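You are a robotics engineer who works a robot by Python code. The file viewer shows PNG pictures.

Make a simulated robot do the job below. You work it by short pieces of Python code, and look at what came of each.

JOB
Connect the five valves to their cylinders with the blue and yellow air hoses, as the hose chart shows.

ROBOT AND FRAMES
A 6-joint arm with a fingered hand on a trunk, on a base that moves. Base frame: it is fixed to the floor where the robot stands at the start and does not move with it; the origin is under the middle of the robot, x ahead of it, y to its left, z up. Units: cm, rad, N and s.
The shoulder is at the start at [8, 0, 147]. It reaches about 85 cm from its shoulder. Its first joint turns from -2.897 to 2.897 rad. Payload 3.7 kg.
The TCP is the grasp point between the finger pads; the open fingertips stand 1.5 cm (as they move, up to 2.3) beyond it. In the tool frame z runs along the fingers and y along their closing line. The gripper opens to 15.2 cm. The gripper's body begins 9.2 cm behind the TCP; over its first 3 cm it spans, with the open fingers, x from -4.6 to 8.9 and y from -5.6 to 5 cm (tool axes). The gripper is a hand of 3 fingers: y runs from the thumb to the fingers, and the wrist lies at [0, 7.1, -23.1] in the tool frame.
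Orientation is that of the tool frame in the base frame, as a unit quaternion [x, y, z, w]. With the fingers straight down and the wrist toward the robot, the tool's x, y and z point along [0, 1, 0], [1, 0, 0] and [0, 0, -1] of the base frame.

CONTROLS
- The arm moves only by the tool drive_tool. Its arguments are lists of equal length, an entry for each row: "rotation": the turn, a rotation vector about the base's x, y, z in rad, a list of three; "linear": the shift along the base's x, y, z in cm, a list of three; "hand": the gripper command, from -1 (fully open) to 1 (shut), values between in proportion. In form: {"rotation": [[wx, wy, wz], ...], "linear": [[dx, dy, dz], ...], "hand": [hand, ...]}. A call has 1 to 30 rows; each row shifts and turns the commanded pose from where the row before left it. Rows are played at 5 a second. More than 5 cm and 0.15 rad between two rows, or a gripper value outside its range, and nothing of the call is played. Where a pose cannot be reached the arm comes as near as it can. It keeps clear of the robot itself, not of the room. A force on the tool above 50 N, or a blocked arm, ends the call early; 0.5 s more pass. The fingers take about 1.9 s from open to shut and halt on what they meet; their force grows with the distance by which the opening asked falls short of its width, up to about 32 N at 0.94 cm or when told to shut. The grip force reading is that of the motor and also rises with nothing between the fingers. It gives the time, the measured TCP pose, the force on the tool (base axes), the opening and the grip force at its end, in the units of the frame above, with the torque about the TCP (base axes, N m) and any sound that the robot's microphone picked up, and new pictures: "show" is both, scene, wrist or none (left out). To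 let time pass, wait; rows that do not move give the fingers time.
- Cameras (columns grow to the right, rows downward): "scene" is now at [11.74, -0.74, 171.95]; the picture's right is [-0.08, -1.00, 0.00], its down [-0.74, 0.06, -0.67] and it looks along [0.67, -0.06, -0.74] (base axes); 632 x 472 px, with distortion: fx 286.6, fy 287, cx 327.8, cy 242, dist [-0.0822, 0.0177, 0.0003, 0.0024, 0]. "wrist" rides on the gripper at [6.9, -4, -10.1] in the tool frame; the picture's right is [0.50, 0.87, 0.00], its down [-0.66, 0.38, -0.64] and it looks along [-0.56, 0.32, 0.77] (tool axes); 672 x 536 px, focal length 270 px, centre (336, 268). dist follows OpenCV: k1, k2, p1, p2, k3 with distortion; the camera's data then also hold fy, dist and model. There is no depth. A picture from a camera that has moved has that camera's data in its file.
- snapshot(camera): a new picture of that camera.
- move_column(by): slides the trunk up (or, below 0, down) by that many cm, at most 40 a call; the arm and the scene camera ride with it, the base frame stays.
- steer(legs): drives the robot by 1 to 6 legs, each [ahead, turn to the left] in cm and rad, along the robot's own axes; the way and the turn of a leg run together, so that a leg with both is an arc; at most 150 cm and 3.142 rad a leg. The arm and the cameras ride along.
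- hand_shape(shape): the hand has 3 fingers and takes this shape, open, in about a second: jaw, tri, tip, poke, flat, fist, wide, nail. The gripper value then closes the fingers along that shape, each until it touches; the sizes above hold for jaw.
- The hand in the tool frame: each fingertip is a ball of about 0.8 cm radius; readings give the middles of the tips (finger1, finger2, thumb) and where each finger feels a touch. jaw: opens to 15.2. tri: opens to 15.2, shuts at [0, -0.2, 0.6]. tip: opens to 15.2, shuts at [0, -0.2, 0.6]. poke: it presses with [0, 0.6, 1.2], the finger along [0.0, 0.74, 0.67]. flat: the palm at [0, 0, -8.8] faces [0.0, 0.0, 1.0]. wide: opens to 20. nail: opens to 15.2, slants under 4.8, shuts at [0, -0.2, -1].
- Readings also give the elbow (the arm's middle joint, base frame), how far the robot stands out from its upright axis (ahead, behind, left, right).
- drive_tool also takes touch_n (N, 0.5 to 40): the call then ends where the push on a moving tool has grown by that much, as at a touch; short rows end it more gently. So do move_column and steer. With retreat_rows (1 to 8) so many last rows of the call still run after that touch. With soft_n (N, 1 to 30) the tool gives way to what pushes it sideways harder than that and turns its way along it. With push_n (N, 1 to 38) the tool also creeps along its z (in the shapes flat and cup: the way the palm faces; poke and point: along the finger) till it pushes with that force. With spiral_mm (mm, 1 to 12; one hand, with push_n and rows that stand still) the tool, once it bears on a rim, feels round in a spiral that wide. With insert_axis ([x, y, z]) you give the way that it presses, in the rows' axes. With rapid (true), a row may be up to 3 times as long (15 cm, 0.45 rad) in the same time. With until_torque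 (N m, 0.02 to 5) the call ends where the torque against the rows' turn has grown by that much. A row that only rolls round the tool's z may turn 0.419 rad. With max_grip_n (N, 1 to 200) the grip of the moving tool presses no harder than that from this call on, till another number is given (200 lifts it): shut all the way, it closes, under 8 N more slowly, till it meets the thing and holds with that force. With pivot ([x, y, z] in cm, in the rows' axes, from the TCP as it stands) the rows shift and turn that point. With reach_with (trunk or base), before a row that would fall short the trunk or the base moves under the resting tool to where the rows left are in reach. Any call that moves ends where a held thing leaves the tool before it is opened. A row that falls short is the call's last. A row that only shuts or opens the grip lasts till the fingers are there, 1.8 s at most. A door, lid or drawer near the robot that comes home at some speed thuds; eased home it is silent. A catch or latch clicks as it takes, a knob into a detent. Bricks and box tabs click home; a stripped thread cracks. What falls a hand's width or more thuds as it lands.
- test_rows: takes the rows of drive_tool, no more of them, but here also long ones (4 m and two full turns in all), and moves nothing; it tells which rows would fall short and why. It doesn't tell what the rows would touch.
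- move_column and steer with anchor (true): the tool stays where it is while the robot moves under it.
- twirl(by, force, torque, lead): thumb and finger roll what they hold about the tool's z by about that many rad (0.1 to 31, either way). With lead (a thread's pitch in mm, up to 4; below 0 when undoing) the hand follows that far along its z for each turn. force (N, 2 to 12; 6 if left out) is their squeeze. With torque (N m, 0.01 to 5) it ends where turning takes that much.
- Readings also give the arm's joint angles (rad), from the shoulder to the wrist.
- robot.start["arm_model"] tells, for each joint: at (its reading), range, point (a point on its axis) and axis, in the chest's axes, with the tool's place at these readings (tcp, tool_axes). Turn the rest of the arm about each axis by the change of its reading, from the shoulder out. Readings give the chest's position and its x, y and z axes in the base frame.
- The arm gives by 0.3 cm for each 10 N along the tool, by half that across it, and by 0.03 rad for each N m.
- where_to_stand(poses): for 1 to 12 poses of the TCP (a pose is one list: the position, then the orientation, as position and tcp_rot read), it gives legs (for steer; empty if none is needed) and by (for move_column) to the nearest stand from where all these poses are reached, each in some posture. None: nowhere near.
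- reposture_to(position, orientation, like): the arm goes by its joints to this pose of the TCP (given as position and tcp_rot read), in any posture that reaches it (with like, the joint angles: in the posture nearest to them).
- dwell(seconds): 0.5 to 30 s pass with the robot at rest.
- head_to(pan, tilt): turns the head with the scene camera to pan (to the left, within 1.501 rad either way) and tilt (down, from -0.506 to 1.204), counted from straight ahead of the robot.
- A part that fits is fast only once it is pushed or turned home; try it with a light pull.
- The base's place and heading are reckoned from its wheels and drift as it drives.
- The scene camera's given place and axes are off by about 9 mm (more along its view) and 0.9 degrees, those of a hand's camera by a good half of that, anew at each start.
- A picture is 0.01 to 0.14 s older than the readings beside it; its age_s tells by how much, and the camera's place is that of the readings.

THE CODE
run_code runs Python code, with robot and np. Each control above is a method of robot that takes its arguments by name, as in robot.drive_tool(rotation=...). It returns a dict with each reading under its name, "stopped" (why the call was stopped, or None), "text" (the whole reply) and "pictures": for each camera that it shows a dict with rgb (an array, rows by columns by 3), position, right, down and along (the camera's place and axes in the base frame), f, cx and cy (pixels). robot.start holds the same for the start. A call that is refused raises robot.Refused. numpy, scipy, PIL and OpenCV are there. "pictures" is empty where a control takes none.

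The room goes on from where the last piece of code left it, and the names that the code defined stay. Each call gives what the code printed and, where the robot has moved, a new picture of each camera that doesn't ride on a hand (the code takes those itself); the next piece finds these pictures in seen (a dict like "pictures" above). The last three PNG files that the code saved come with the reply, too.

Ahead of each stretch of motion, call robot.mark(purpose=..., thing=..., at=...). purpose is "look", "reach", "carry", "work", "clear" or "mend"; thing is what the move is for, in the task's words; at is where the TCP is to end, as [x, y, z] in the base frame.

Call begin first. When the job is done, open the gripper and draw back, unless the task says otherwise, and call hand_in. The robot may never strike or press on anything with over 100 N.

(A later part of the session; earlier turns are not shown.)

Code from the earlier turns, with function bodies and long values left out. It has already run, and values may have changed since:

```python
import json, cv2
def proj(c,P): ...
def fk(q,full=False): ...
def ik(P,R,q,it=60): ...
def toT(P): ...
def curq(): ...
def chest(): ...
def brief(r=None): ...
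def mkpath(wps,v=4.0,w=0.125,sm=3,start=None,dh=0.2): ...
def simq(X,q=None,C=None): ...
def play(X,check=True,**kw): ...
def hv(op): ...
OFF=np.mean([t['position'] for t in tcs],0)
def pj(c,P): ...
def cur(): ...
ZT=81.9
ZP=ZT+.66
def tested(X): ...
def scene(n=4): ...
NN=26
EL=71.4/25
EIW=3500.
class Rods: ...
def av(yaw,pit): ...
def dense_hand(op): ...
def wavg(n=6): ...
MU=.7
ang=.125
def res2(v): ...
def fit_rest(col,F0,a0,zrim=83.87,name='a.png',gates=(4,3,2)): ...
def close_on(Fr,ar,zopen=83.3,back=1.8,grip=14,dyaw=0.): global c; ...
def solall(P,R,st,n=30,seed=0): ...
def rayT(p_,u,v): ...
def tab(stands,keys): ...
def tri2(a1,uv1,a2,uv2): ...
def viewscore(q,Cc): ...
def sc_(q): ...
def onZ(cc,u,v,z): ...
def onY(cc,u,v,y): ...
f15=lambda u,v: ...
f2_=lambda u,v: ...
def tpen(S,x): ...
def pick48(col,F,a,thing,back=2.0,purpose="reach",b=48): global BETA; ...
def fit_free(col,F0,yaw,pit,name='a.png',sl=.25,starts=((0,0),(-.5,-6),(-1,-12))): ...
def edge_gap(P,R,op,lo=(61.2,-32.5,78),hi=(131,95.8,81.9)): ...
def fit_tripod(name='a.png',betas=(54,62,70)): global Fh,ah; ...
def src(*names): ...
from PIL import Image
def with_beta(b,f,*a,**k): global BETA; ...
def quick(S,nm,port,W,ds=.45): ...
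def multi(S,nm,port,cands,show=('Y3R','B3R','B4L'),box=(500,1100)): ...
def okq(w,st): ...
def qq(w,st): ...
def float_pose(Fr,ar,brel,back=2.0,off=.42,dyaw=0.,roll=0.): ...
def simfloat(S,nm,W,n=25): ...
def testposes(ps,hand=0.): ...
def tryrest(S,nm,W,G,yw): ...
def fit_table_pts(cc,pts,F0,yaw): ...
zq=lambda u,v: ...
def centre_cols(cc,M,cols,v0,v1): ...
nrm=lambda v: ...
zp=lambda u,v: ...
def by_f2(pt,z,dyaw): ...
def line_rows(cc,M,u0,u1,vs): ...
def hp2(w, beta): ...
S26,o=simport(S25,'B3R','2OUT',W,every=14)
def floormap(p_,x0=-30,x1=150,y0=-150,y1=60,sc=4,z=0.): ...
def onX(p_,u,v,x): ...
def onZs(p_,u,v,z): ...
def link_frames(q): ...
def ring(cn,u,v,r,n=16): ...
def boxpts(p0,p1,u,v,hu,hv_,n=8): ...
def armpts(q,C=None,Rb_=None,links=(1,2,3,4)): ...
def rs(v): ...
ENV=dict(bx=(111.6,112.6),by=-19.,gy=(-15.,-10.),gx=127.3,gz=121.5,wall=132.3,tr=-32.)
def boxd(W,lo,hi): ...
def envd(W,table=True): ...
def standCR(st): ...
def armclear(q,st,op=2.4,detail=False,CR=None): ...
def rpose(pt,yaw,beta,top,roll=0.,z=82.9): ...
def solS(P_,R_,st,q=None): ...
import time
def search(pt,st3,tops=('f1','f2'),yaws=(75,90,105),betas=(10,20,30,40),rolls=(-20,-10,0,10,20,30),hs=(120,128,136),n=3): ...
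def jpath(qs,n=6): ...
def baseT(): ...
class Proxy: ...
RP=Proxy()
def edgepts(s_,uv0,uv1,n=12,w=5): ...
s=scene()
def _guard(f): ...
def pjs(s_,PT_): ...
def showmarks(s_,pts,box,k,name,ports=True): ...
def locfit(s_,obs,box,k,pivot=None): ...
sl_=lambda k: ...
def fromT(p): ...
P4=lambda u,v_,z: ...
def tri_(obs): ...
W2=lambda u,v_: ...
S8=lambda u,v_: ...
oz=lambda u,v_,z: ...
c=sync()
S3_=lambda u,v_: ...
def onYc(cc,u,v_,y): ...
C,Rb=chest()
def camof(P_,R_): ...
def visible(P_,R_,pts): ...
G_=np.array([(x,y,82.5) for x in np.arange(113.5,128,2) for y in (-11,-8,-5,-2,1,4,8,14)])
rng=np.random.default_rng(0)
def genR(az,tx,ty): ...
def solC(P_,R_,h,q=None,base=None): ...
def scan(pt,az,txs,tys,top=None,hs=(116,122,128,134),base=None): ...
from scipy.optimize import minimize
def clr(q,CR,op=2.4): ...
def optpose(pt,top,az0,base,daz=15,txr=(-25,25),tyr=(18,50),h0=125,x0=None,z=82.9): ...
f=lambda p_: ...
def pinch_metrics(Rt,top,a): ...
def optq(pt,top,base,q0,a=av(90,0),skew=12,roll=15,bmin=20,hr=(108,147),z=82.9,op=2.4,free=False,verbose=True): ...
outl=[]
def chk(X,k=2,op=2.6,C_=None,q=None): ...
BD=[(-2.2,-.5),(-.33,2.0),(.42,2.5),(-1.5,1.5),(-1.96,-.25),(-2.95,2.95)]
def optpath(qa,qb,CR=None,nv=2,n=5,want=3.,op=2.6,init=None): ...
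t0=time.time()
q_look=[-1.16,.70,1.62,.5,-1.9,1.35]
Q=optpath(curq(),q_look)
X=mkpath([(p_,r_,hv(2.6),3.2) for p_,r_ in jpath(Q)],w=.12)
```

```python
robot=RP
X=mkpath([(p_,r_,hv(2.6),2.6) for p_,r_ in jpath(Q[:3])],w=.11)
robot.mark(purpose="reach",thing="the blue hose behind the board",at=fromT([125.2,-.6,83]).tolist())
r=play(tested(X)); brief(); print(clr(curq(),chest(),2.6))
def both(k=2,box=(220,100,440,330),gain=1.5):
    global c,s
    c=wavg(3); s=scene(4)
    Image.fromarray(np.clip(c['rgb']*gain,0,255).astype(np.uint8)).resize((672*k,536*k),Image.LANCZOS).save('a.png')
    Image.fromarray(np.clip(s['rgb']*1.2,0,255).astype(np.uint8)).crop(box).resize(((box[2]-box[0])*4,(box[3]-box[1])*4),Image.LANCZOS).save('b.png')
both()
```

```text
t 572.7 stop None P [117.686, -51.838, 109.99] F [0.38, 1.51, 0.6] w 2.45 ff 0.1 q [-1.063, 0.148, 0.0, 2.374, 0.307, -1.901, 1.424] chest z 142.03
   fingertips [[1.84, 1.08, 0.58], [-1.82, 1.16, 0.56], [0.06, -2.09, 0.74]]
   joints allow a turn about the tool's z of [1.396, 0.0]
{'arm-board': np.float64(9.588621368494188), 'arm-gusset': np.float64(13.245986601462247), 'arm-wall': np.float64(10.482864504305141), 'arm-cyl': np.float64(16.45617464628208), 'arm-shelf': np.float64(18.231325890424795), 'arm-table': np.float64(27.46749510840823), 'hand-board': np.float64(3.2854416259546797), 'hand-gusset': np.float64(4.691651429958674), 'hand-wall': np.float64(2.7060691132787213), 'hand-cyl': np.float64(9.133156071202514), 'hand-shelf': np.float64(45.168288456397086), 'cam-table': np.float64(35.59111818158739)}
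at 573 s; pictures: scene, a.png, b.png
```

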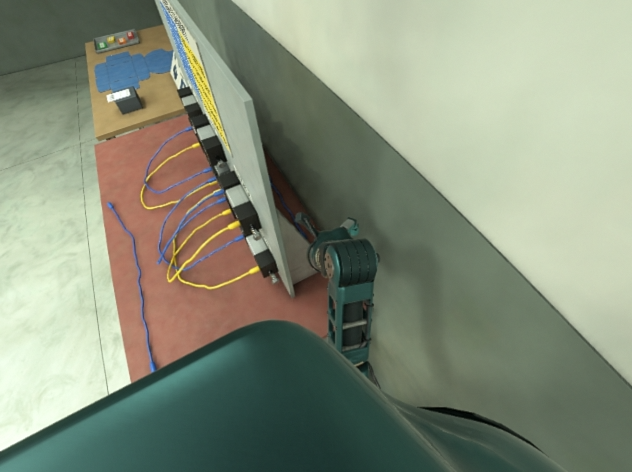

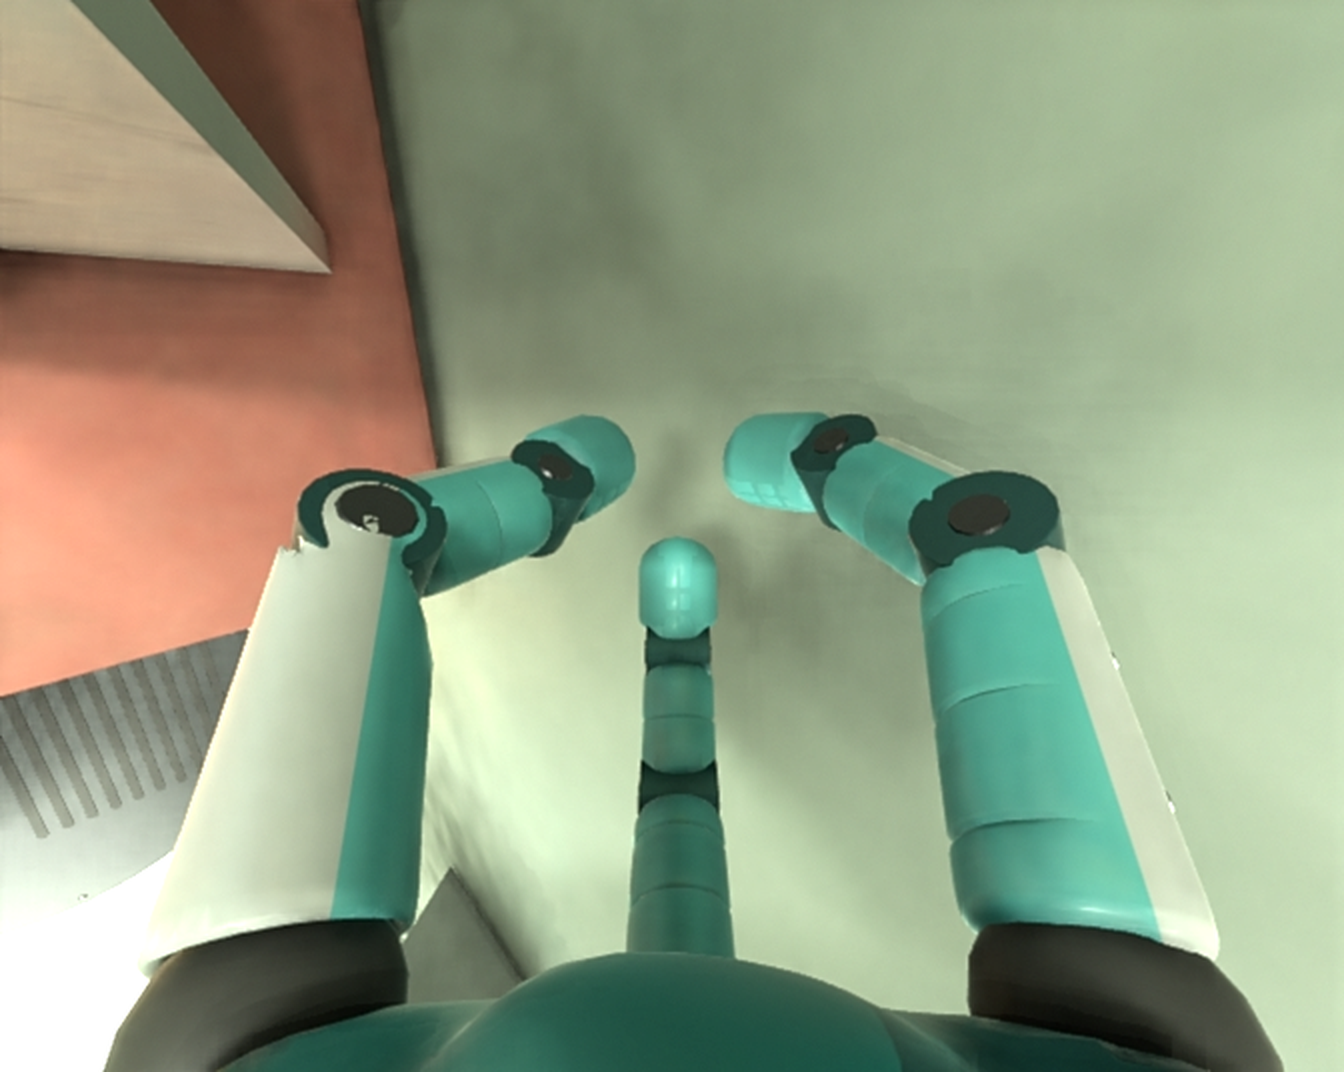

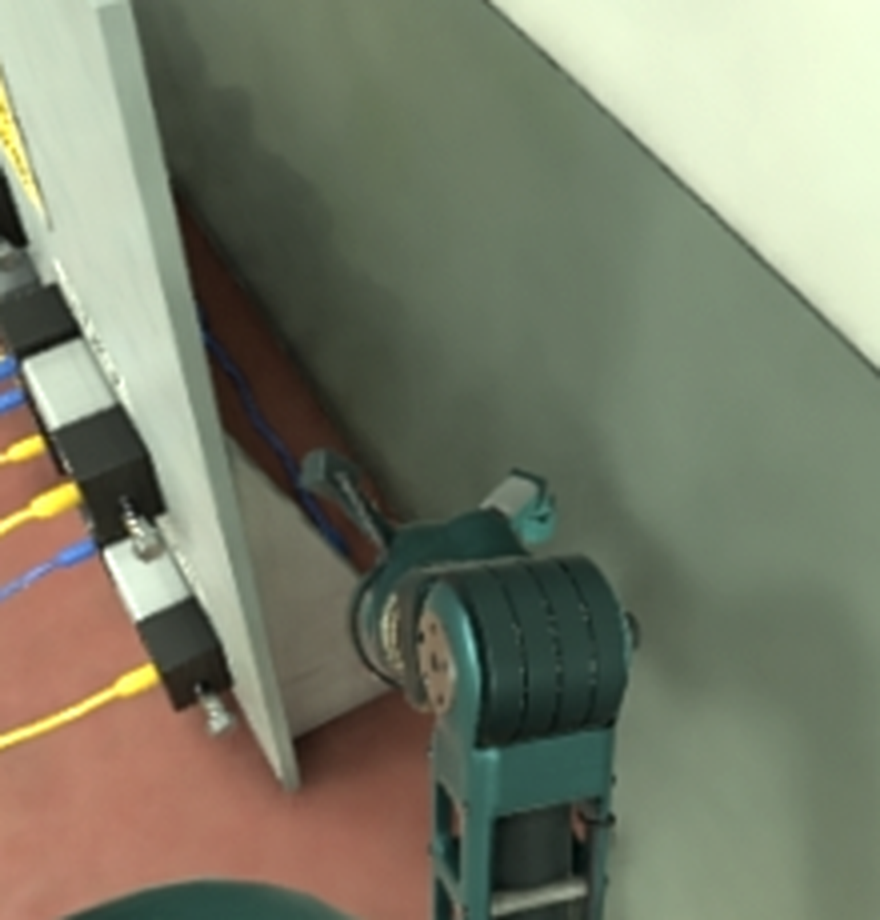

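```python
robot=RP
print('toe',oz(331,272,81.9),oz(326,235,81.9),'root',oz(2,249,81.9),'back edge',oz(358,5,81.9),oz(400,250,81.9),oz(433,460,81.9),'right edge',oz(2,697,81.9),oz(245,630,81.9))
print('slope',onYc(c,*W2(75,2),-14.8),onYc(c,*W2(152,2),-13.3),onYc(c,*W2(200,137),-14.8))
def armover(s_,name,box=(285,195,400,400),k=6):
    A=armpts(curq()); im=np.array(Image.fromarray(np.clip(s_['rgb']*1.3,0,255).astype(np.uint8)).crop(box).resize(((box[2]-box[0])*k,(box[3]-box[1])*k),Image.LANCZOS))
    for kk,v in A.items():
        if kk>1:
            for u in proj(s_,v): cv2.circle(im,tuple(((u+.5-box[:2])*k).astype(int).tolist()),2,(255,255,0) if kk==3 else (255,0,255) if kk==4 else (255,0,0),-1)
    P,R=cur()
    for h_ in dense_hand(2.6)[:-2]:
        W_=P+R@h_[:3]; u=proj(s_,W_)[0]; cv2.circle(im,tuple(((u+.5-box[:2])*k).astype(int).tolist()),int(h_[3]*287*k/((W_-s_['position'])@s_['along'])),(0,255,255),1)
    Image.fromarray(im).save(name)
armover(s,'b.png')
```

```text
toe [126.9 -14.5  81.9] [127.  -12.7  81.9] root [115.  -14.6  81.9] back edge [130.7  -1.4  81.9] [130.8 -13.   81.9] [130.6 -25.4  81.9] right edge [110.1 -33.4  81.9] [119.  -33.4  81.9]
slope [118.8 -14.8 104.9] [120.  -13.3 102.3] [120.5 -14.8 100.1]
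at 573 s; pictures: b.png
```

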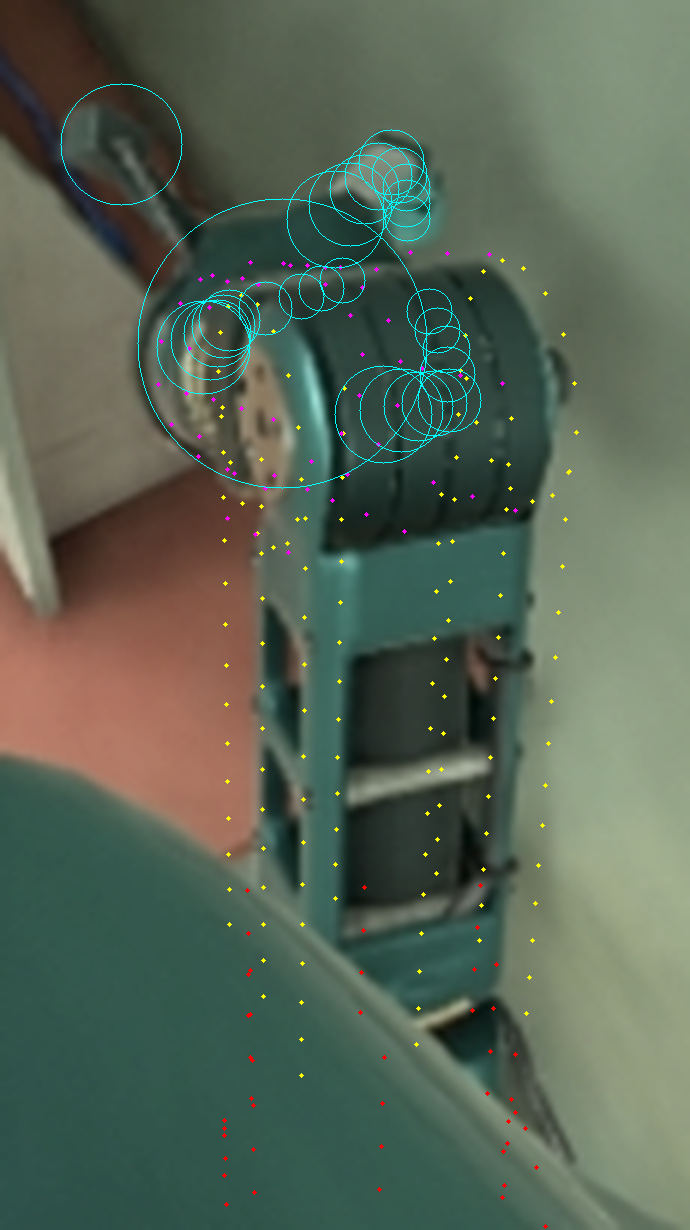

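```python
robot=RP
ENV.update(gy=(-14.6,-12.6),gx=127.1,gz=122.)
X=mkpath([(p_,r_,hv(2.6),2.0) for p_,r_ in jpath([curq(),Q[3]])],w=.1); chk(X,3)
r=play(tested(X)); brief(); both(gain=1.6)
```

```text
0 [-1.06  0.15  2.38  0.31 -1.91  1.43] 0.0 [126.3 -23.7 109.9] hand-wall 2.8
3 [-1.08  0.25  2.24  0.34 -1.9   1.41] 0.0 [126.6 -19.8 109.7] hand-wall 2.6
6 [-1.11  0.41  2.02  0.4  -1.9   1.39] 0.0 [126.5 -14.1 110. ] hand-gusset 2.2
9 [-1.14  0.58  1.79  0.46 -1.9   1.37] 0.0 [125.8  -8.4 111.4] hand-gusset 2.2
12 [-1.16  0.7   1.62  0.5  -1.9   1.35] 0.0 [125.   -4.9 112.7] hand-board 2.4
12 [-1.16  0.7   1.62  0.5  -1.9   1.35] 0.0 [125.   -4.9 112.7] hand-board 2.4
t 575.5 stop None P [120.641, -33.224, 112.6] F [-0.09, -0.6, 0.0] w 2.45 ff 0.1 q [-1.157, 0.698, 0.0, 1.611, 0.501, -1.894, 1.342] chest z 142.03
   fingertips [[1.84, 1.08, 0.58], [-1.82, 1.16, 0.56], [0.06, -2.09, 0.74]]
   joints allow a turn about the tool's z of [1.745, -0.175]
at 576 s; pictures: scene, a.png, b.png
```

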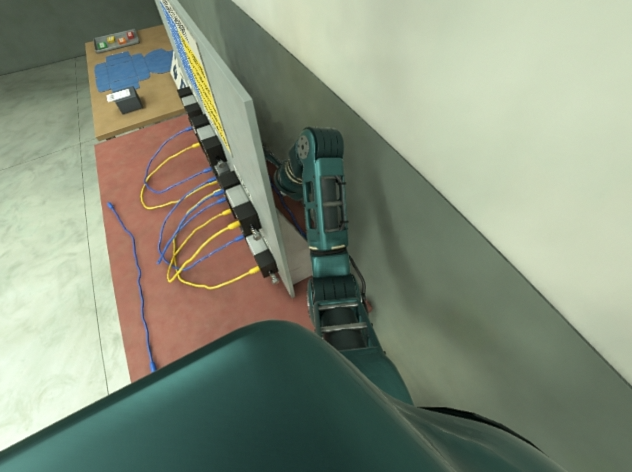

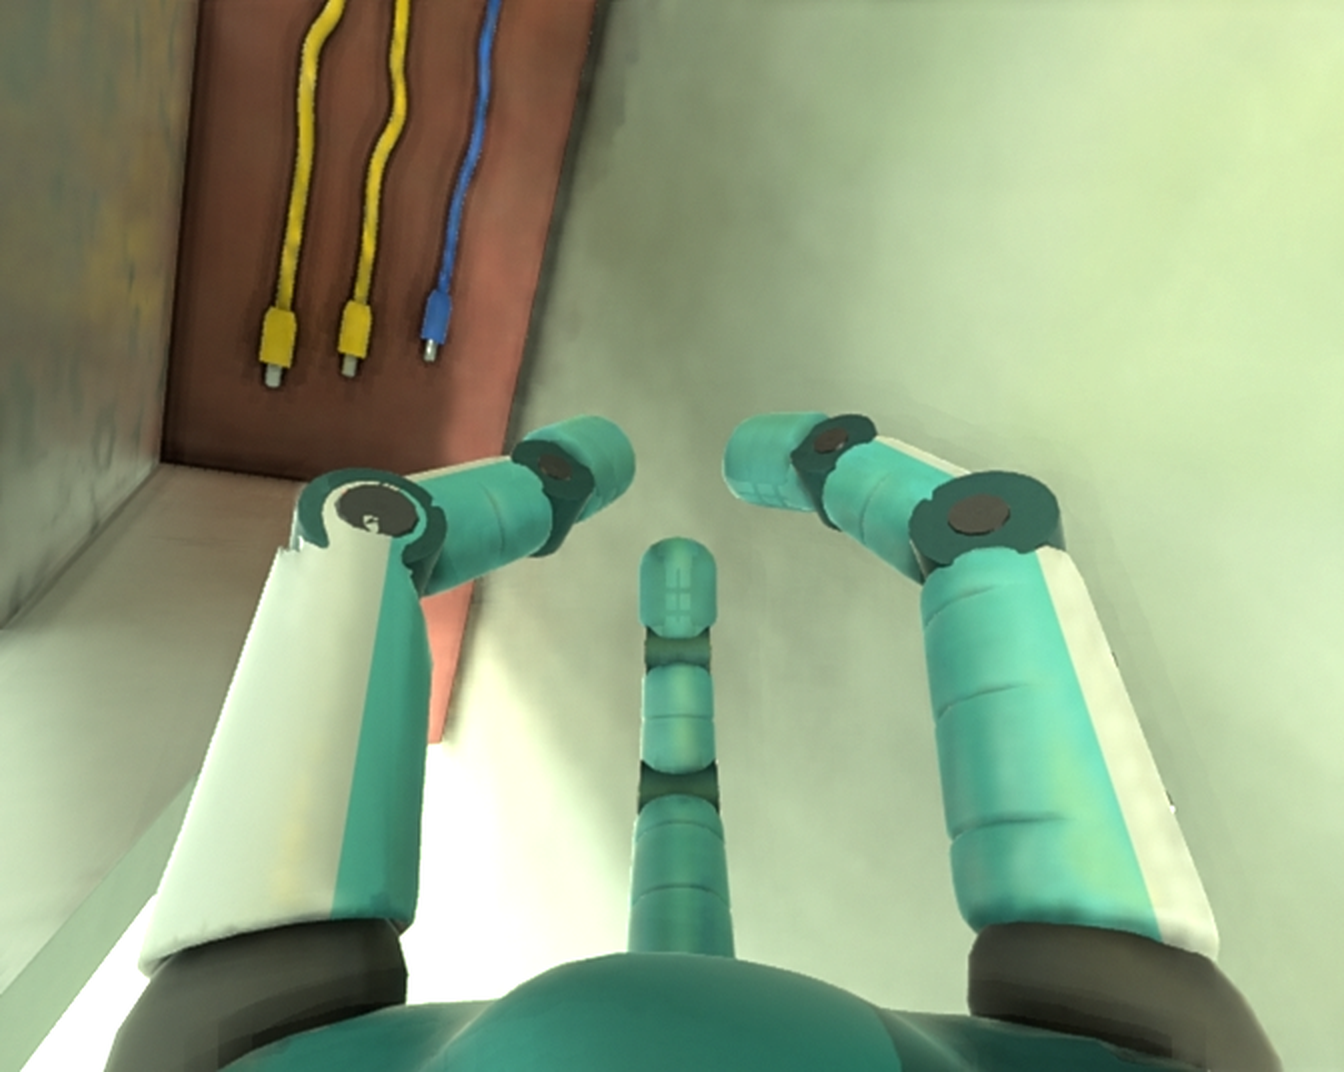

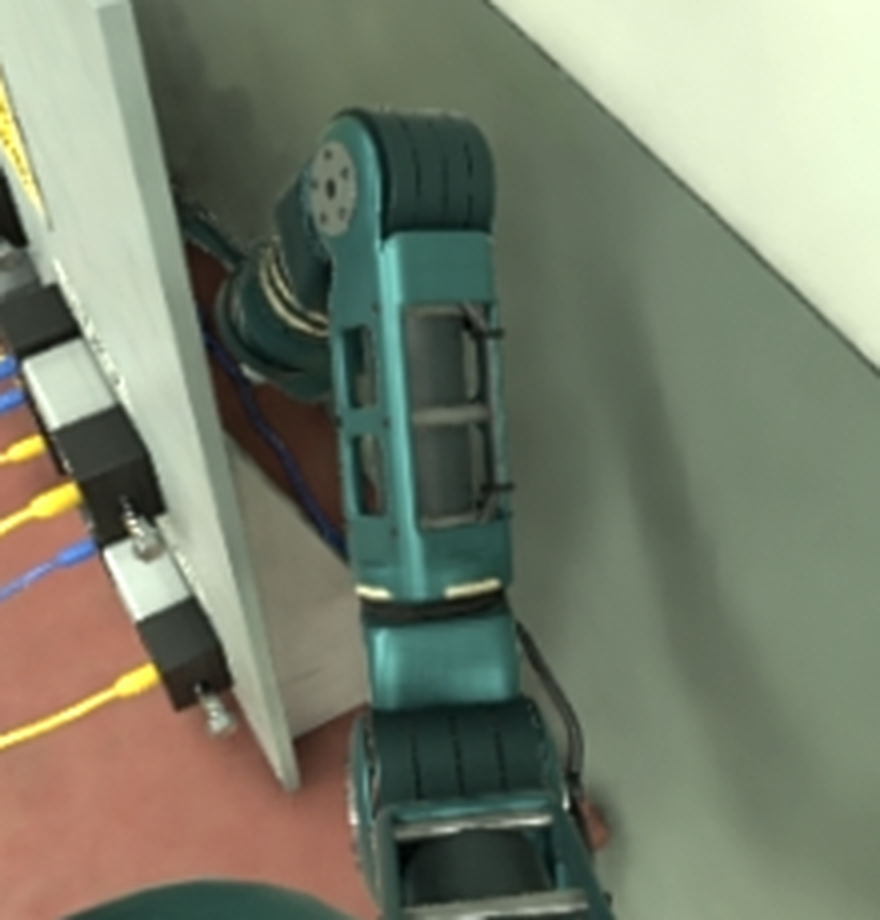

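```python
robot=RP
cL=c; BK={}
for nm,pts in dict(Ya=[(275,366),(281,309),(272,387),(296,220),(306,110),(312,45),(335,2)],Yb=[(351,354),(358,303),(348,376),(372,220),(381,160),(398,100),(401,2)],Bc=[(431,341),(440,292),(429,361),(456,220),(475,150),(487,60),(494,2)]).items():
    BK[nm]=np.array([oz(*p_,ZP if i<3 else 82.25) for i,p_ in enumerate(pts)]); print(nm,BK[nm].tolist())
print('board/gusset corner',oz(162,461,81.9),'board foot',oz(197,2,81.9),'back edge',oz(597,2,81.9),oz(510,420,81.9),'gusset inner',oz(305,480,81.9))
```

```text
Ya [[116.8, -5.6, 82.6], [116.8, -2.4, 82.6], [116.8, -6.8, 82.6], [116.9, 2.4, 82.2], [116.8, 7.9, 82.2], [116.7, 10.9, 82.2], [117.4, 13.3, 82.2]]
Yb [[120.4, -3.9, 82.6], [120.3, -0.9, 82.6], [120.4, -5.2, 82.6], [120.4, 3.9, 82.2], [120.4, 7.2, 82.2], [120.8, 10.5, 82.2], [120.2, 15.1, 82.2]]
Bc [[124.6, -1.7, 82.6], [124.6, 1.3, 82.6], [124.7, -3.0, 82.6], [124.8, 5.8, 82.2], [125.2, 10.0, 82.2], [124.9, 14.9, 82.2], [124.7, 17.8, 82.2]]
board/gusset corner [112.4 -12.2  81.9] board foot [112.2  10.2  81.9] back edge [130.7  21.7  81.9] [130.8  -5.5  81.9] gusset inner [119.  -12.2  81.9]
at 576 s; pictures: none, as the robot has not moved
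```

```python
robot=RP
ENV.update(gy=(-14.5,-12.3)); b0=tuple(baseT()); b0=(toT(chest()[0])[0],toT(chest()[0])[1],b0[2]); print(b0)
for nm,pt in (('Bc',(124.6,-.4)),('Yb',(120.4,-2.5)),('Ya',(116.8,-4.1))):
  print(nm)
  for base in [b0,(103,-59.2,0)]:
    optq(pt,'f1',base,[-1.15,.8,.9,.45,-1.7,.6],roll=25,skew=15)
    optq(pt,'thumb',base,[-1.15,.8,.9,.45,-1.,2.5],roll=25,skew=15)
    optq(pt,'f2',base,[-1.25,.8,.9,-.45,-1.4,-1.2],roll=25,skew=15)
    optq(pt,'f2',base,[-1.15,1.,.6,.45,-1.6,1.8],roll=25,skew=15,bmin=15)
    optq(pt,None,base,[-1.15,.9,.7,.45,-1.3,2.],roll=12)
    for q6 in (0,1.2,2.4,-1.2): optq(pt,None,base,[-1.15,.8,.9,.3,-1.4,q6],free=True)
```

```text
': -0.4, 'arm-gusset': -0.7, 'arm-cyl': -0.3, 'hand-wall': -0.3}
f1 103 q [-1.3   0.94  0.42  0.45 -1.36  0.79] h 133 err 0.0 skew,roll,beta [-14.   9.  24.   1.] {'arm-gusset': 1.4, 'arm-wall': 1.4, 'hand-board': 1.4}
thumb 103 q [-1.27  0.6   0.69  1.01 -0.47  1.72] h 140 err 0.0 skew,roll,beta [15. 11. 20.  1.] {'arm-gusset': 0.5, 'hand-wall': 0.5}
f2 103 q [-1.37  0.56  1.12 -0.48 -1.21 -1.25] h 132 err 0.2 skew,roll,beta [15.  2. 37.  1.] {'arm-gusset': -0.7}
f2 103 q [-1.43  1.38  0.42  0.18 -1.78  1.77] h 108 err 0.2 skew,roll,beta [-15. -25.  15.  -1.] {'arm-gusset': -1.0}
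None 103 q [-1.29  0.84  0.42  0.69 -0.76  1.76] h 136 err 0.0 skew,roll,beta (np.float64(-53.0), array([ 0.14,  0.15, -0.98])) {'arm-gusset': 1.5, 'arm-wall': 1.5, 'hand-wall': 1.5}
None 103 q [-1.3   0.93  0.42  0.13 -1.5  -0.  ] h 133 err 0.0 skew,roll,beta (np.float64(69.0), array([ 0.05,  0.53, -0.85])) {'arm-gusset': 1.1, 'hand-board': 1.4, 'hand-gusset': 1.1, 'hand-wall': 1.1}
None 103 q [-1.27  0.76  0.44  0.87 -0.7   1.45] h 139 err 0.0 skew,roll,beta (np.float64(-47.0), array([ 0.17,  0.28, -0.94])) {'arm-gusset': 1.7, 'arm-wall': 1.7, 'hand-wall': 1.7}
None 103 q [-1.27  0.77  0.42  0.87 -0.7   1.44] h 139 err 0.0 skew,roll,beta (np.float64(-47.0), array([ 0.17,  0.28, -0.95])) {'arm-gusset': 1.7, 'arm-wall': 1.7, 'hand-wall': 1.7}
None 103 q [-1.42  0.8   0.7  -0.62 -1.25 -1.37] h 132 err 0.1 skew,roll,beta (np.float64(174.0), array([-0.07,  0.32, -0.95])) {'arm-gusset': -0.9}
Yb
f1 96.08535755856914 q [-1.12  0.79  0.95  0.71 -1.75  0.86] h 126 err 0.0 skew,roll,beta [-15.  -6.  27.   1.] {'arm-gusset': 0.1, 'arm-wall': 0.1, 'hand-board': 0.1, 'hand-gusset': 0.1}
thumb 96.08535755856914 q [-1.07  0.61  1.44  0.8  -1.16  2.51] h 118 err 0.0 skew,roll,beta [14. -7. 27.  1.] {'arm-gusset': 0.4, 'arm-wall': 0.4, 'hand-gusset': 0.7, 'hand-wall': 0.4}
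f2 96.08535755856914 q [-1.18  1.09  0.42 -0.13 -1.42 -1.6 ] h 125 err 0.0 skew,roll,beta [ 15. -25.  20.   1.] {'arm-gusset': 0.4, 'arm-wall': 0.8, 'hand-gusset': 0.4, 'hand-wall': 0.6}
f2 96.08535755856914 q [-1.26  1.39  0.42  0.41 -1.67  2.18] h 108 err 0.7 skew,roll,beta [ 15. -11.  13.  -1.] {'arm-gusset': -0.8}
None 96.08535755856914 q [-1.14  0.85  0.42  0.91 -0.84  1.85] h 135 err 0.0 skew,roll,beta (np.float64(-68.0), array([-0.11,  0.15, -0.98])) {'arm-gusset': 1.6, 'arm-wall': 1.6}
None 96.08535755856914 q [-1.17  1.11  0.44  0.2  -1.92 -0.28] h 122 err 0.0 skew,roll,beta (np.float64(75.0), array([-0.21,  0.42, -0.88])) {'arm-gusset': 0.3, 'arm-wall': 0.3, 'hand-board': 0.3, 'hand-gusset': 0.3}
None 96.08535755856914 q [-1.13  0.84  0.42  0.92 -0.78  1.95] h 136 err 0.0 skew,roll,beta (np.float64(-75.0), array([-0.15,  0.15, -0.98])) {'arm-gusset': 1.6, 'arm-wall': 1.6, 'hand-wall': 1.6}
None 96.08535755856914 q [-1.12  0.68  0.87  0.79 -0.94  2.21] h 132 err 0.0 skew,roll,beta (np.float64(-76.0), array([-0.16,  0.21, -0.96])) {'arm-gusset': 1.3, 'arm-wall': 1.3, 'hand-wall': 1.3}
None 96.08535755856914 q [-1.13  0.76  1.2  -0.   -1.54 -1.83] h 120 err 0.0 skew,roll,beta (np.float64(-174.0), array([-0.49,  0.41, -0.77])) {'arm-gusset': 0.7, 'arm-wall': 0.9, 'hand-gusset': 0.7, 'hand-wall': 0.7}
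f1 103 q [-1.25  0.69  1.2   0.72 -1.79  1.05] h 124 err 0.0 skew,roll,beta [-15.  -6.  27.   1.] {'arm-gusset': 0.1, 'arm-wall': 0.1, 'hand-board': 0.1, 'hand-gusset': 0.2}
thumb 103 q [-1.23  0.55  0.92  0.91 -0.74  2.16] h 136 err 0.0 skew,roll,beta [14. -7. 20.  1.] {'arm-gusset': 0.8, 'arm-wall': 0.8, 'hand-wall': 0.8}
f2 103 q [-1.3   0.91  0.66 -0.13 -1.49 -1.49] h 128 err 0.0 skew,roll,beta [ 15. -25.  20.   1.] {'arm-wall': 0.9, 'hand-gusset': 0.4, 'hand-wall': 0.6}
f2 103 q [-1.36  1.29  0.42  0.5  -1.71  1.98] h 113 err 0.0 skew,roll,beta [-3. -6. 15. -1.] {'arm-gusset': -0.5}
None 103 q [-1.28  0.77  0.42  0.88 -0.65  2.02] h 140 err 0.0 skew,roll,beta (np.float64(-74.0), array([-0.13,  0.12, -0.98])) {'arm-gusset': 1.8, 'arm-wall': 1.8, 'hand-wall': 1.8}
None 103 q [-1.31  0.83  0.47 -0.19 -1.01 -1.62] h 137 err 0.0 skew,roll,beta (np.float64(-178.0), array([-0.45,  0.28, -0.85])) {'arm-gusset': 1.2, 'arm-wall': 1.7, 'hand-gusset': 1.2, 'hand-wall': 1.2}
None 103 q [-1.28  0.79  0.42  0.87 -0.78  1.81] h 139 err 0.0 skew,roll,beta (np.float64(-59.0), array([-0.06,  0.12, -0.99])) {'arm-gusset': 1.8, 'arm-wall': 1.8}
None 103 q [-1.27  0.74  0.49  0.87 -0.66  2.05] h 139 err 0.0 skew,roll,beta (np.float64(-74.0), array([-0.13,  0.14, -0.98])) {'arm-gusset': 1.8, 'arm-wall': 1.8, 'hand-wall': 1.8}
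None 103 q [-1.31  0.88  0.42 -0.19 -1.08 -1.6 ] h 135 err 0.0 skew,roll,beta (np.float64(179.0), array([-0.45,  0.25, -0.86])) {'arm-gusset': 1.2, 'arm-wall': 1.7, 'hand-gusset': 1.2, 'hand-wall': 1.2}
Ya
f1 96.08535755856914 q [-1.11  0.81  0.9   0.89 -1.85  0.92] h 125 err 0.0 skew,roll,beta [-14. -16.  20.   1.] {'arm-gusset': -0.6, 'arm-wall': -0.8, 'hand-board': -0.8, 'hand-gusset': -0.8}
thumb 96.08535755856914 q [-1.06  0.75  0.42  1.32 -0.84  1.89] h 137 err 0.0 skew,roll,beta [ 11. -24.  20.   1.] {'arm-gusset': 0.8, 'arm-wall': 0.8, 'hand-gusset': 0.8}
f2 96.08535755856914 q [-1.21  0.72  1.17 -0.08 -1.67 -1.48] h 125 err 0.0 skew,roll,beta [ 13. -23.  29.   1.] {'arm-gusset': -0.9, 'hand-gusset': -0.9}
f2 96.08535755856914 q [-1.17  1.19  0.42  0.77 -1.58  2.07] h 118 err 0.0 skew,roll,beta [15. 10. 15. -1.] {'arm-gusset': -0.0, 'arm-wall': -0.0}
None 96.08535755856914 q [-1.15  0.89  0.42  0.91 -1.12  1.78] h 133 err 0.0 skew,roll,beta (np.float64(-53.0), array([-0.2 ,  0.05, -0.98])) {'arm-gusset': 1.2, 'arm-wall': 1.6, 'hand-board': 1.2}
None 96.08535755856914 q [-1.13  0.86  0.42  0.25 -0.88 -2.38] h 134 err 0.0 skew,roll,beta (np.float64(-148.0), array([-0.63,  0.2 , -0.75])) {'arm-gusset': 1.0, 'arm-wall': 1.0, 'hand-gusset': 1.0, 'hand-wall': 1.0}
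None 96.08535755856914 q [-1.14  0.82  0.52  0.9  -1.    2.08] h 134 err 0.0 skew,roll,beta (np.float64(-71.0), array([-0.29,  0.06, -0.95])) {'arm-gusset': 1.4, 'arm-wall': 1.4, 'hand-board': 1.4}
None 96.08535755856914 q [-1.13  0.75  0.7   0.86 -1.03  2.25] h 133 err 0.0 skew,roll,beta (np.float64(-76.0), array([-0.32,  0.08, -0.94])) {'arm-gusset': 1.2, 'arm-wall': 1.2, 'hand-board': 1.2}
None 96.08535755856914 q [-1.3   0.78  1.24 -0.16 -1.49 -2.46] h 120 err 0.1 skew,roll,beta (np.float64(-141.0), array([-0.27,  0.05, -0.96])) {'arm-board': -0.4, 'arm-gusset': -0.6}
f1 103 q [-1.23  0.71  1.22  0.93 -1.88  1.18] h 122 err 0.0 skew,roll,beta [-14. -16.  20.   1.] {'arm-gusset': -0.7, 'arm-wall': -0.8, 'hand-board': -0.8, 'hand-gusset': -0.8}
thumb 103 q [-1.2   0.66  0.46  1.4  -0.72  1.85] h 140 err 0.0 skew,roll,beta [ 11. -24.  20.   1.] {'arm-gusset': 0.8, 'arm-wall': 0.8, 'hand-gusset': 0.8}
f2 103 q [-1.34  0.64  0.82 -0.1  -1.25 -1.33] h 138 err 0.0 skew,roll,beta [ 14. -24.  29.   1.] {'arm-gusset': -0.9, 'hand-gusset': -0.9}
f2 103 q [-1.29  0.98  0.64  0.74 -1.51  2.17] h 124 err 0.0 skew,roll,beta [15.  8. 15. -1.] {'arm-gusset': 0.5, 'arm-wall': 0.5, 'hand-board': 0.5}
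None 103 q [-1.27  0.81  1.31  0.82 -1.67  2.32] h 114 err 0.0 skew,roll,beta (np.float64(-43.0), array([-0.2 ,  0.06, -0.98])) {'arm-gusset': 0.5, 'arm-wall': 0.5, 'hand-board': 0.5}
None 103 q [-1.29  0.92  0.42  0.07 -1.12 -2.07] h 132 err 0.0 skew,roll,beta (np.float64(-159.0), array([-0.63,  0.06, -0.77])) {'arm-gusset': 1.4, 'arm-wall': 1.3, 'hand-gusset': 1.3, 'hand-wall': 1.3}
None 103 q [-1.28  0.82  0.42  0.9  -0.94  1.94] h 137 err 0.0 skew,roll,beta (np.float64(-60.0), array([-0.22,  0.01, -0.97])) {'arm-gusset': 1.7, 'arm-wall': 1.7, 'hand-board': 1.7}
None 103 q [-1.23  0.76  0.6   0.88 -1.55  0.78] h 134 err 0.0 skew,roll,beta (np.float64(12.0), array([-0.18,  0.37, -0.91])) {'arm-gusset': -0.5, 'arm-wall': -0.8, 'hand-board': -0.8, 'hand-gusset': -0.8}
None 103 q [-1.29  0.92  0.42  0.07 -1.12 -2.07] h 132 err 0.0 skew,roll,beta (np.float64(-159.0), array([-0.63,  0.06, -0.77])) {'arm-gusset': 1.3, 'arm-wall': 1.4, 'hand-gusset': 1.3, 'hand-wall': 1.3}
at 576 s; pictures: none, as the robot has not moved
```

```python
robot=RP
import inspect
for nm in ('__init__','build','en','step','cont','clamp','tpen'):
    try:
        f=getattr(Rods,nm); import linecache; co=f.__code__; L_=linecache.getlines(co.co_filename); last=max(l for _,_,l in co.co_lines() if l); print(''.join(L_[co.co_firstlineno-1:last]))
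    except Exception as e: print(nm,e)
print({k:(v if np.isscalar(v) else getattr(v,'shape',type(v))) for k,v in S26.__dict__.items()})
```

```text
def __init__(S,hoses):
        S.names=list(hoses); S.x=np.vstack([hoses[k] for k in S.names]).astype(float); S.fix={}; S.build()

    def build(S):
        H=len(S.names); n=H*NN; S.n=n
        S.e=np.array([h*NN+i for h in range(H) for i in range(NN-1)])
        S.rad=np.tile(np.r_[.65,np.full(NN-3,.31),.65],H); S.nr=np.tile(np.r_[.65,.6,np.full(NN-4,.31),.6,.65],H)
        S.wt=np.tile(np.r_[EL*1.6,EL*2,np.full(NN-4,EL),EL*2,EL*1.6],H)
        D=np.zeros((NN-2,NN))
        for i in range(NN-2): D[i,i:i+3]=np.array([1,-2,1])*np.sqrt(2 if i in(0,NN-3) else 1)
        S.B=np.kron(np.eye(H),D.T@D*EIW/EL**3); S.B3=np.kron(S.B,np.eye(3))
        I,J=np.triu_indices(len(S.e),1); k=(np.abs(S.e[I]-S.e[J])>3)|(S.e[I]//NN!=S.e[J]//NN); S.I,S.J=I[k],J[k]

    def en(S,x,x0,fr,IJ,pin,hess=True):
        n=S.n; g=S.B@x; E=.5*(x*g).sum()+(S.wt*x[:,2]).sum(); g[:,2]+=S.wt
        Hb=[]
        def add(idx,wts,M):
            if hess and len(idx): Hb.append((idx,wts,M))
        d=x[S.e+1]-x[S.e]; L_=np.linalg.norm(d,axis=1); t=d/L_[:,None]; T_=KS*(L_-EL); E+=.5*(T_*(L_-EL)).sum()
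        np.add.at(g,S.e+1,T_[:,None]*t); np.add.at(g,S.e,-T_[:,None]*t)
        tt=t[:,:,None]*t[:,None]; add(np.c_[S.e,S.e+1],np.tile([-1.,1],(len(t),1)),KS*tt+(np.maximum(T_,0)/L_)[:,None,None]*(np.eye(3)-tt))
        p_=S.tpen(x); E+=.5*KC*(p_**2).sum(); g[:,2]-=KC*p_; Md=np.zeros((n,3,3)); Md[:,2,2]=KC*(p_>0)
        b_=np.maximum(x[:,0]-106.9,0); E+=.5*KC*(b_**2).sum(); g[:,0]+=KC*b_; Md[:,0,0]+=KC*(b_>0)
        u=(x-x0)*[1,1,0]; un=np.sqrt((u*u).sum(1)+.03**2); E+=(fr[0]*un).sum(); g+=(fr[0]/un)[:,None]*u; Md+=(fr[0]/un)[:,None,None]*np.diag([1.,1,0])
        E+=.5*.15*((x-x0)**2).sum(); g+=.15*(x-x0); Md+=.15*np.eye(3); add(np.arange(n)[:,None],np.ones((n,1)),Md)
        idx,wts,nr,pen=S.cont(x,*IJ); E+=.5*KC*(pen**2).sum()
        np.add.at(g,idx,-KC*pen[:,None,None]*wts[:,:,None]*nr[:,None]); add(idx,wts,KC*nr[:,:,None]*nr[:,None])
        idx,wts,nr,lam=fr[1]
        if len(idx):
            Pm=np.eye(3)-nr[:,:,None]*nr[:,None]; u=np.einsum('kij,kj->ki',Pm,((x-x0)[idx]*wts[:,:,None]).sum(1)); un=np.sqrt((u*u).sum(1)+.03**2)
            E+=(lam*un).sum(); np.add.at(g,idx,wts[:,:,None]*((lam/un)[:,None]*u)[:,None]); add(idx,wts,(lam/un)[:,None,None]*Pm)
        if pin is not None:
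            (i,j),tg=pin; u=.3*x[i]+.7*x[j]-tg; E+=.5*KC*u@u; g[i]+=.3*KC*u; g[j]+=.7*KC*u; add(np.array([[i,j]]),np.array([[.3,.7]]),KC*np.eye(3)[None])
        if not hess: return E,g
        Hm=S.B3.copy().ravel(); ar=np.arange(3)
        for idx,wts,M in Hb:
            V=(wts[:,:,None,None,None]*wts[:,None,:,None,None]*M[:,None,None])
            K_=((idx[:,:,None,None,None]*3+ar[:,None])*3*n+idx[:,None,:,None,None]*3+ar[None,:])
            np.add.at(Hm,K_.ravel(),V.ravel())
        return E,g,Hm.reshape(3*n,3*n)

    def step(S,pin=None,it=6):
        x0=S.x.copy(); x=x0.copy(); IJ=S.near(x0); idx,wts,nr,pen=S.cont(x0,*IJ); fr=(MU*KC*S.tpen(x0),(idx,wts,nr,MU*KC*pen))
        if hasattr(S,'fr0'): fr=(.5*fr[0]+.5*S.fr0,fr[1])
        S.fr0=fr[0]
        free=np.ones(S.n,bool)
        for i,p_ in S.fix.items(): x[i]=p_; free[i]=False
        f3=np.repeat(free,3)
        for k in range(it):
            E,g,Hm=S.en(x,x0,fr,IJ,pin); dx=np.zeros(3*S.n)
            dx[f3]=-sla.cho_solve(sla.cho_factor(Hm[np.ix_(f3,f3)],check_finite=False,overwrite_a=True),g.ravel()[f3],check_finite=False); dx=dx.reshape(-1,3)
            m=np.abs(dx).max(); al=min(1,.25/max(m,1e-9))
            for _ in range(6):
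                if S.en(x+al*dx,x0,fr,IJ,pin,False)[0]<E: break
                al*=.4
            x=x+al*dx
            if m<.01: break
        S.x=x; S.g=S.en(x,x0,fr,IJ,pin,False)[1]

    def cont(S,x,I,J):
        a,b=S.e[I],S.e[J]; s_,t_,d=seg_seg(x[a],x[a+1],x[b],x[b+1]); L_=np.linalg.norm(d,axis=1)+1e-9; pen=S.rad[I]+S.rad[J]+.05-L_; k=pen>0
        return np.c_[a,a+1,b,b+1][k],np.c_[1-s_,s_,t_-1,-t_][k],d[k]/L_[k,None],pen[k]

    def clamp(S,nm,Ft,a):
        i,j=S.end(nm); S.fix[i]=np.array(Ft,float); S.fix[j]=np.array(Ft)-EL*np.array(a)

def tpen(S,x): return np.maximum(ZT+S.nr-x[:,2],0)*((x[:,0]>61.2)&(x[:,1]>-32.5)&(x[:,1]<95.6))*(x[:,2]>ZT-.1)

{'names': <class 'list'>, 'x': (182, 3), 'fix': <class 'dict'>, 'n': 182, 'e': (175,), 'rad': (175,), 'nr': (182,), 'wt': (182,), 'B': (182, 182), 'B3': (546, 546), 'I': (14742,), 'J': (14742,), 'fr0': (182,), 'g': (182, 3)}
at 576 s; pictures: none, as the robot has not moved
```

```python
robot=RP
import linecache,textwrap
def getsrc(f):
    f=getattr(f,'inner',f); co=f.__code__; L_=linecache.getlines(co.co_filename); last=max(l for _,_,l in co.co_lines() if l); return textwrap.dedent(''.join(L_[co.co_firstlineno-1:last]))
code_=getsrc(Rods.en).replace("b_=np.maximum(x[:,0]-106.9,0);","b_=np.maximum(x[:,0]-106.9,0)*(x[:,1]>-14)*(x[:,0]<110);")
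exec(code_); Rods.en=en; del en
Rods.tpen=lambda S,x:np.maximum(ZT+S.nr-x[:,2],0)*((x[:,0]>61.5)&(x[:,1]>-33.3)&(x[:,1]<95.6))*(x[:,2]>ZT-.1)
print(EL,EL*(NN-1),EIW,MU); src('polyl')
for ov in (7,9,11,13,15,18):
    x_=np.array([[61.5-ov+i*EL,-25,82.3] for i in range(NN)]); S_=Rods(dict(Y4=x_))
    for i in range(150): S_.step()
    F_,a_=S_.pose('Y4L'); print(ov,F_.round(1),ang(a_),'tail',S_.x[-1].round(1),'was',x_[-1,0].round(1),'top',S_.x[:,2].max().round(1))
```

```text
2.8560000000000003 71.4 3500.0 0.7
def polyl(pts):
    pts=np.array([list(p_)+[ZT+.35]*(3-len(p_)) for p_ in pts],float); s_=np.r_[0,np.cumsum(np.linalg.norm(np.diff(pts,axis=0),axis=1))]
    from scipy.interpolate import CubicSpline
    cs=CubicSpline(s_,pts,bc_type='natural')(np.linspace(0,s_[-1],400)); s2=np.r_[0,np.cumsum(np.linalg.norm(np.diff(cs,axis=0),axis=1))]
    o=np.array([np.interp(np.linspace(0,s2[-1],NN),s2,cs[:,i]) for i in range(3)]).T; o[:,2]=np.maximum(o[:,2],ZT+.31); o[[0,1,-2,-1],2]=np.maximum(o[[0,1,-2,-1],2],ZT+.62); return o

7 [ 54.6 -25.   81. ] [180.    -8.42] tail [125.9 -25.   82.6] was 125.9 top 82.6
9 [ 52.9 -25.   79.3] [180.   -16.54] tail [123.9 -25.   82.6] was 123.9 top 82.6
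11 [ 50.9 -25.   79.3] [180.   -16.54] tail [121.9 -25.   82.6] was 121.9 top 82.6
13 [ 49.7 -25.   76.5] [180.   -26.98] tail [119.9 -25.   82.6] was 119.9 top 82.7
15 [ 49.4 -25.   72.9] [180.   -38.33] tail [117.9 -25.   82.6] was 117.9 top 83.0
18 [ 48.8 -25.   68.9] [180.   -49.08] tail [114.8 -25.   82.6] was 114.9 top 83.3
at 576 s; pictures: none, as the robot has not moved
```

```python
robot=RP
def solany(P_,R_,st):
    C_,Rb_=standCR(st); d=Rb_.T@(P_-C_); out=[]
    for a1,a3 in ((.3,1.5),(.8,.9)):
      for a4,a6 in ((0,0),(.8,1),(-.8,-1),(.8,-1),(-.8,1),(0,2.5),(0,-2.5)):
        q_,e=ik(d,Rb_.T@R_,np.array([-np.arctan2(d[1],d[0]-8),a1,a3,a4,-1.5,a6]),it=40)
        if e<.02 and q_[4]<0 and .4<q_[2]<2.55 and abs(q_[3])<2: return q_
    return None
for F_,pit in (((49.7,76.5),-27),((49.4,72.9),-38)):
  for y_,yw in ((-4,163),(-16,172),(-28,180)):
    P_,R_=float_pose(fromT([F_[0],y_,F_[1]]),fromT(av(yw,pit)),62)
    print(F_,y_,'gap',edge_gap(P_,R_,2.5),[ (st[:2],h,None if q is None else q.round(2).tolist()) for st in ((47,20,0),(40,15,0)) for h in (128,) for q in [solany(P_,R_,(*st,h))]])
```

```text
(49.7, 76.5) -4 gap (np.float64(1.72), 16) [((47, 20), 128, None), ((40, 15), 128, [0.84, -0.2, 2.1, -0.61, -1.7, -2.96])]
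(49.7, 76.5) -16 gap (np.float64(1.87), 27) [((47, 20), 128, [1.34, 0.09, 1.79, -0.38, -1.38, 2.78]), ((40, 15), 128, None)]
(49.7, 76.5) -28 gap (np.float64(1.83), 27) [((47, 20), 128, [1.41, 0.38, 1.36, -0.29, -1.19, 2.62]), ((40, 15), 128, [1.21, 0.29, 1.51, -0.38, -1.31, 2.8])]
(49.4, 72.9) -4 gap (np.float64(2.21), 27) [((47, 20), 128, [1.4, -0.27, 2.08, -0.28, -1.29, 2.96]), ((40, 15), 128, [0.97, -0.33, 2.13, -0.47, -1.43, -2.92])]
(49.4, 72.9) -16 gap (np.float64(2.03), 27) [((47, 20), 128, [1.48, 0.04, 1.78, -0.15, -1.25, 2.72]), ((40, 15), 128, [1.21, -0.06, 1.89, -0.3, -1.32, 2.99])]
(49.4, 72.9) -28 gap (np.float64(1.98), 27) [((47, 20), 128, [1.52, 0.37, 1.33, -0.05, -1.1, 2.55]), ((40, 15), 128, [1.33, 0.24, 1.52, -0.16, -1.19, 2.74])]
at 576 s; pictures: none, as the robot has not moved
```

```python
robot=RP
def solneg(P_,R_,st):
    C_,Rb_=standCR(st); d=Rb_.T@(P_-C_)
    for a1,a3 in ((.3,1.5),(.8,.9)):
      for a4,a6 in ((-.5,-2.4),(0,-2.6),(-.8,-1.5)):
        q_,e=ik(d,Rb_.T@R_,np.array([-np.arctan2(d[1],d[0]-8),a1,a3,a4,-1.3,a6]),it=40)
        if e<.02 and q_[4]<0 and .4<q_[2]<2.55 and abs(q_[3])<2 and q_[5]<0: return q_
for y_,yw in ((-4,163),(-16,172),(-28,180)):
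  for ro in (-60,-45,-30,30,45,60):
    P_,R_=float_pose(fromT([49.4,y_,73.5]),fromT(av(yw,-36)),62,roll=ro)
    print(y_,ro,'gap',edge_gap(P_,R_,2.5)[0],[None if q is None else q.round(2).tolist() for st in ((47,20,0),) for h in (124,) for q in [solneg(P_,R_,(*st,h))]])
```

```text
-4 -60 gap 0.85 [None]
-4 -45 gap 1.58 [None]
-4 -30 gap 2.08 [None]
-4 30 gap 0.61 [[1.04, -0.35, 2.16, -0.91, -1.35, -2.64]]
-4 45 gap -0.58 [[0.88, -0.35, 2.04, -1.19, -1.47, -2.29]]
-4 60 gap -1.96 [[0.77, -0.3, 1.89, -1.39, -1.65, -2.02]]
-16 -60 gap -0.19 [None]
-16 -45 gap 0.76 [None]
-16 -30 gap 1.48 [None]
-16 30 gap 0.79 [[1.29, -0.1, 1.94, -0.69, -1.1, -2.96]]
-16 45 gap -0.26 [[1.18, -0.13, 1.87, -1.05, -1.08, -2.53]]
-16 60 gap -1.52 [[1.08, -0.12, 1.73, -1.36, -1.2, -2.13]]
-28 -60 gap -0.87 [None]
-28 -45 gap 0.18 [None]
-28 -30 gap 1.07 [None]
-28 30 gap 1.07 [None]
-28 45 gap 0.18 [[1.34, 0.13, 1.57, -0.9, -0.82, -2.7]]
-28 60 gap -0.94 [[1.27, 0.13, 1.45, -1.33, -0.88, -2.18]]
at 576 s; pictures: none, as the robot has not moved
```

```python
robot=RP
C,Rb=chest(); hq=curq()
for x_,y_,z_,az,tx,ty in [(120.2,-1,108,-60,0,3),(120.2,-1,111,-60,0,3),(120.0,0,110,-60,0,6),(120.0,-1,110,-60,3,5),(120.0,-2,112,-60,0,0)]:
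    R_=genR(az,tx,ty); P_=fromT([x_,y_,z_]); q,e=ik(Rb.T@(P_-C),Rb.T@R_,[-1.16,.9,1.1,.6,-1.4,2.1])
    print((x_,y_,z_,az,tx,ty),q.round(2),round(e,2),{k:round(float(v),1) for k,v in clr(q,(C,Rb),15.2).items() if v<4})
```

```text
(120.2, -1, 108, -60, 0, 3) [-1.2   0.92  1.05  0.54 -1.44  2.32] 0.0 {'arm-board': 2.5, 'arm-wall': 3.3, 'hand-board': 1.9, 'hand-gusset': 1.8, 'hand-wall': 0.5, 'hand-cyl': 2.7}
(120.2, -1, 111, -60, 0, 3) [-1.2   0.95  1.09  0.54 -1.51  2.36] 0.0 {'arm-board': 2.5, 'arm-wall': 3.4, 'hand-board': 1.9, 'hand-gusset': 1.8, 'hand-wall': 0.5, 'hand-cyl': 2.8}
(120.0, 0, 110, -60, 0, 6) [-1.2   0.92  1.09  0.56 -1.44  2.33] 0.0 {'arm-board': 2.4, 'arm-wall': 3.5, 'hand-board': 1.7, 'hand-gusset': 2.8, 'hand-wall': 0.7, 'hand-cyl': 2.5}
(120.0, -1, 110, -60, 3, 5) [-1.18  0.92  1.1   0.61 -1.48  2.35] 0.0 {'arm-board': 3.3, 'arm-wall': 2.3, 'hand-board': 1.8, 'hand-gusset': 1.8, 'hand-wall': 0.7, 'hand-cyl': 2.6}
(120.0, -2, 112, -60, 0, 0) [-1.2   0.97  1.1   0.52 -1.58  2.39] 0.0 {'arm-board': 2.3, 'arm-wall': 3.6, 'hand-board': 1.7, 'hand-gusset': 0.8, 'hand-wall': 0.7, 'hand-cyl': 3.1}
at 576 s; pictures: none, as the robot has not moved
```

```python
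robot=RP
R_=genR(-60,0,5); P_=fromT([119.9,0,110.]); qS,e=ik(Rb.T@(P_-C),Rb.T@R_,[-1.16,.9,1.1,.6,-1.4,2.1])
X=mkpath([(p_,r_,hv(2.6),2.0) for p_,r_ in jpath([curq(),qS])],w=.11); chk(X,2)
robot.mark(purpose="reach",thing="the blue hose behind the board",at=fromT([124.6,-.3,83]).tolist())
r=play(tested(X)); brief(); both(gain=1.6)
print('corner',oz(*(pj(c,fromT([112.4,-12.2,81.9]))[0]*2),81.9))
```

```text
0 [-1.16  0.7   1.61  0.5  -1.9   1.34] 0.0 [125.   -4.8 112.6] hand-board 2.4
2 [-1.16  0.72  1.56  0.51 -1.86  1.44] 0.0 [125.   -4.4 112.1] hand-board 3.2
4 [-1.17  0.76  1.46  0.52 -1.77  1.62] 0.0 [124.6  -3.5 111.4] hand-board 3.5
6 [-1.18  0.81  1.36  0.52 -1.69  1.8 ] 0.0 [123.9  -2.7 110.8] arm-board 3.3
8 [-1.19  0.85  1.26  0.53 -1.61  1.98] 0.0 [122.8  -1.8 110.4] arm-board 2.9
10 [-1.2   0.9   1.16  0.54 -1.53  2.15] 0.0 [121.5  -1.  110.1] arm-board 2.6
12 [-1.2   0.93  1.08  0.55 -1.46  2.3 ] 0.0 [120.2  -0.2 110. ] arm-board 2.3
13 [-1.21  0.94  1.07  0.55 -1.44  2.33] 0.0 [119.9  -0.  110. ] arm-board 2.2
t 578.5 stop None P [116.876, -27.337, 110.14] F [-0.1, 0.1, 0.5] w 2.45 ff 0.0 q [-1.204, 0.942, 0.0, 1.059, 0.548, -1.445, 2.33] chest z 142.03
   fingertips [[1.84, 1.08, 0.58], [-1.82, 1.16, 0.56], [0.06, -2.09, 0.74]]
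   joints allow a turn about the tool's z of [0.524, -0.698]
corner [112.4 -12.1  81.9]
at 579 s; pictures: scene, a.png, b.png
```

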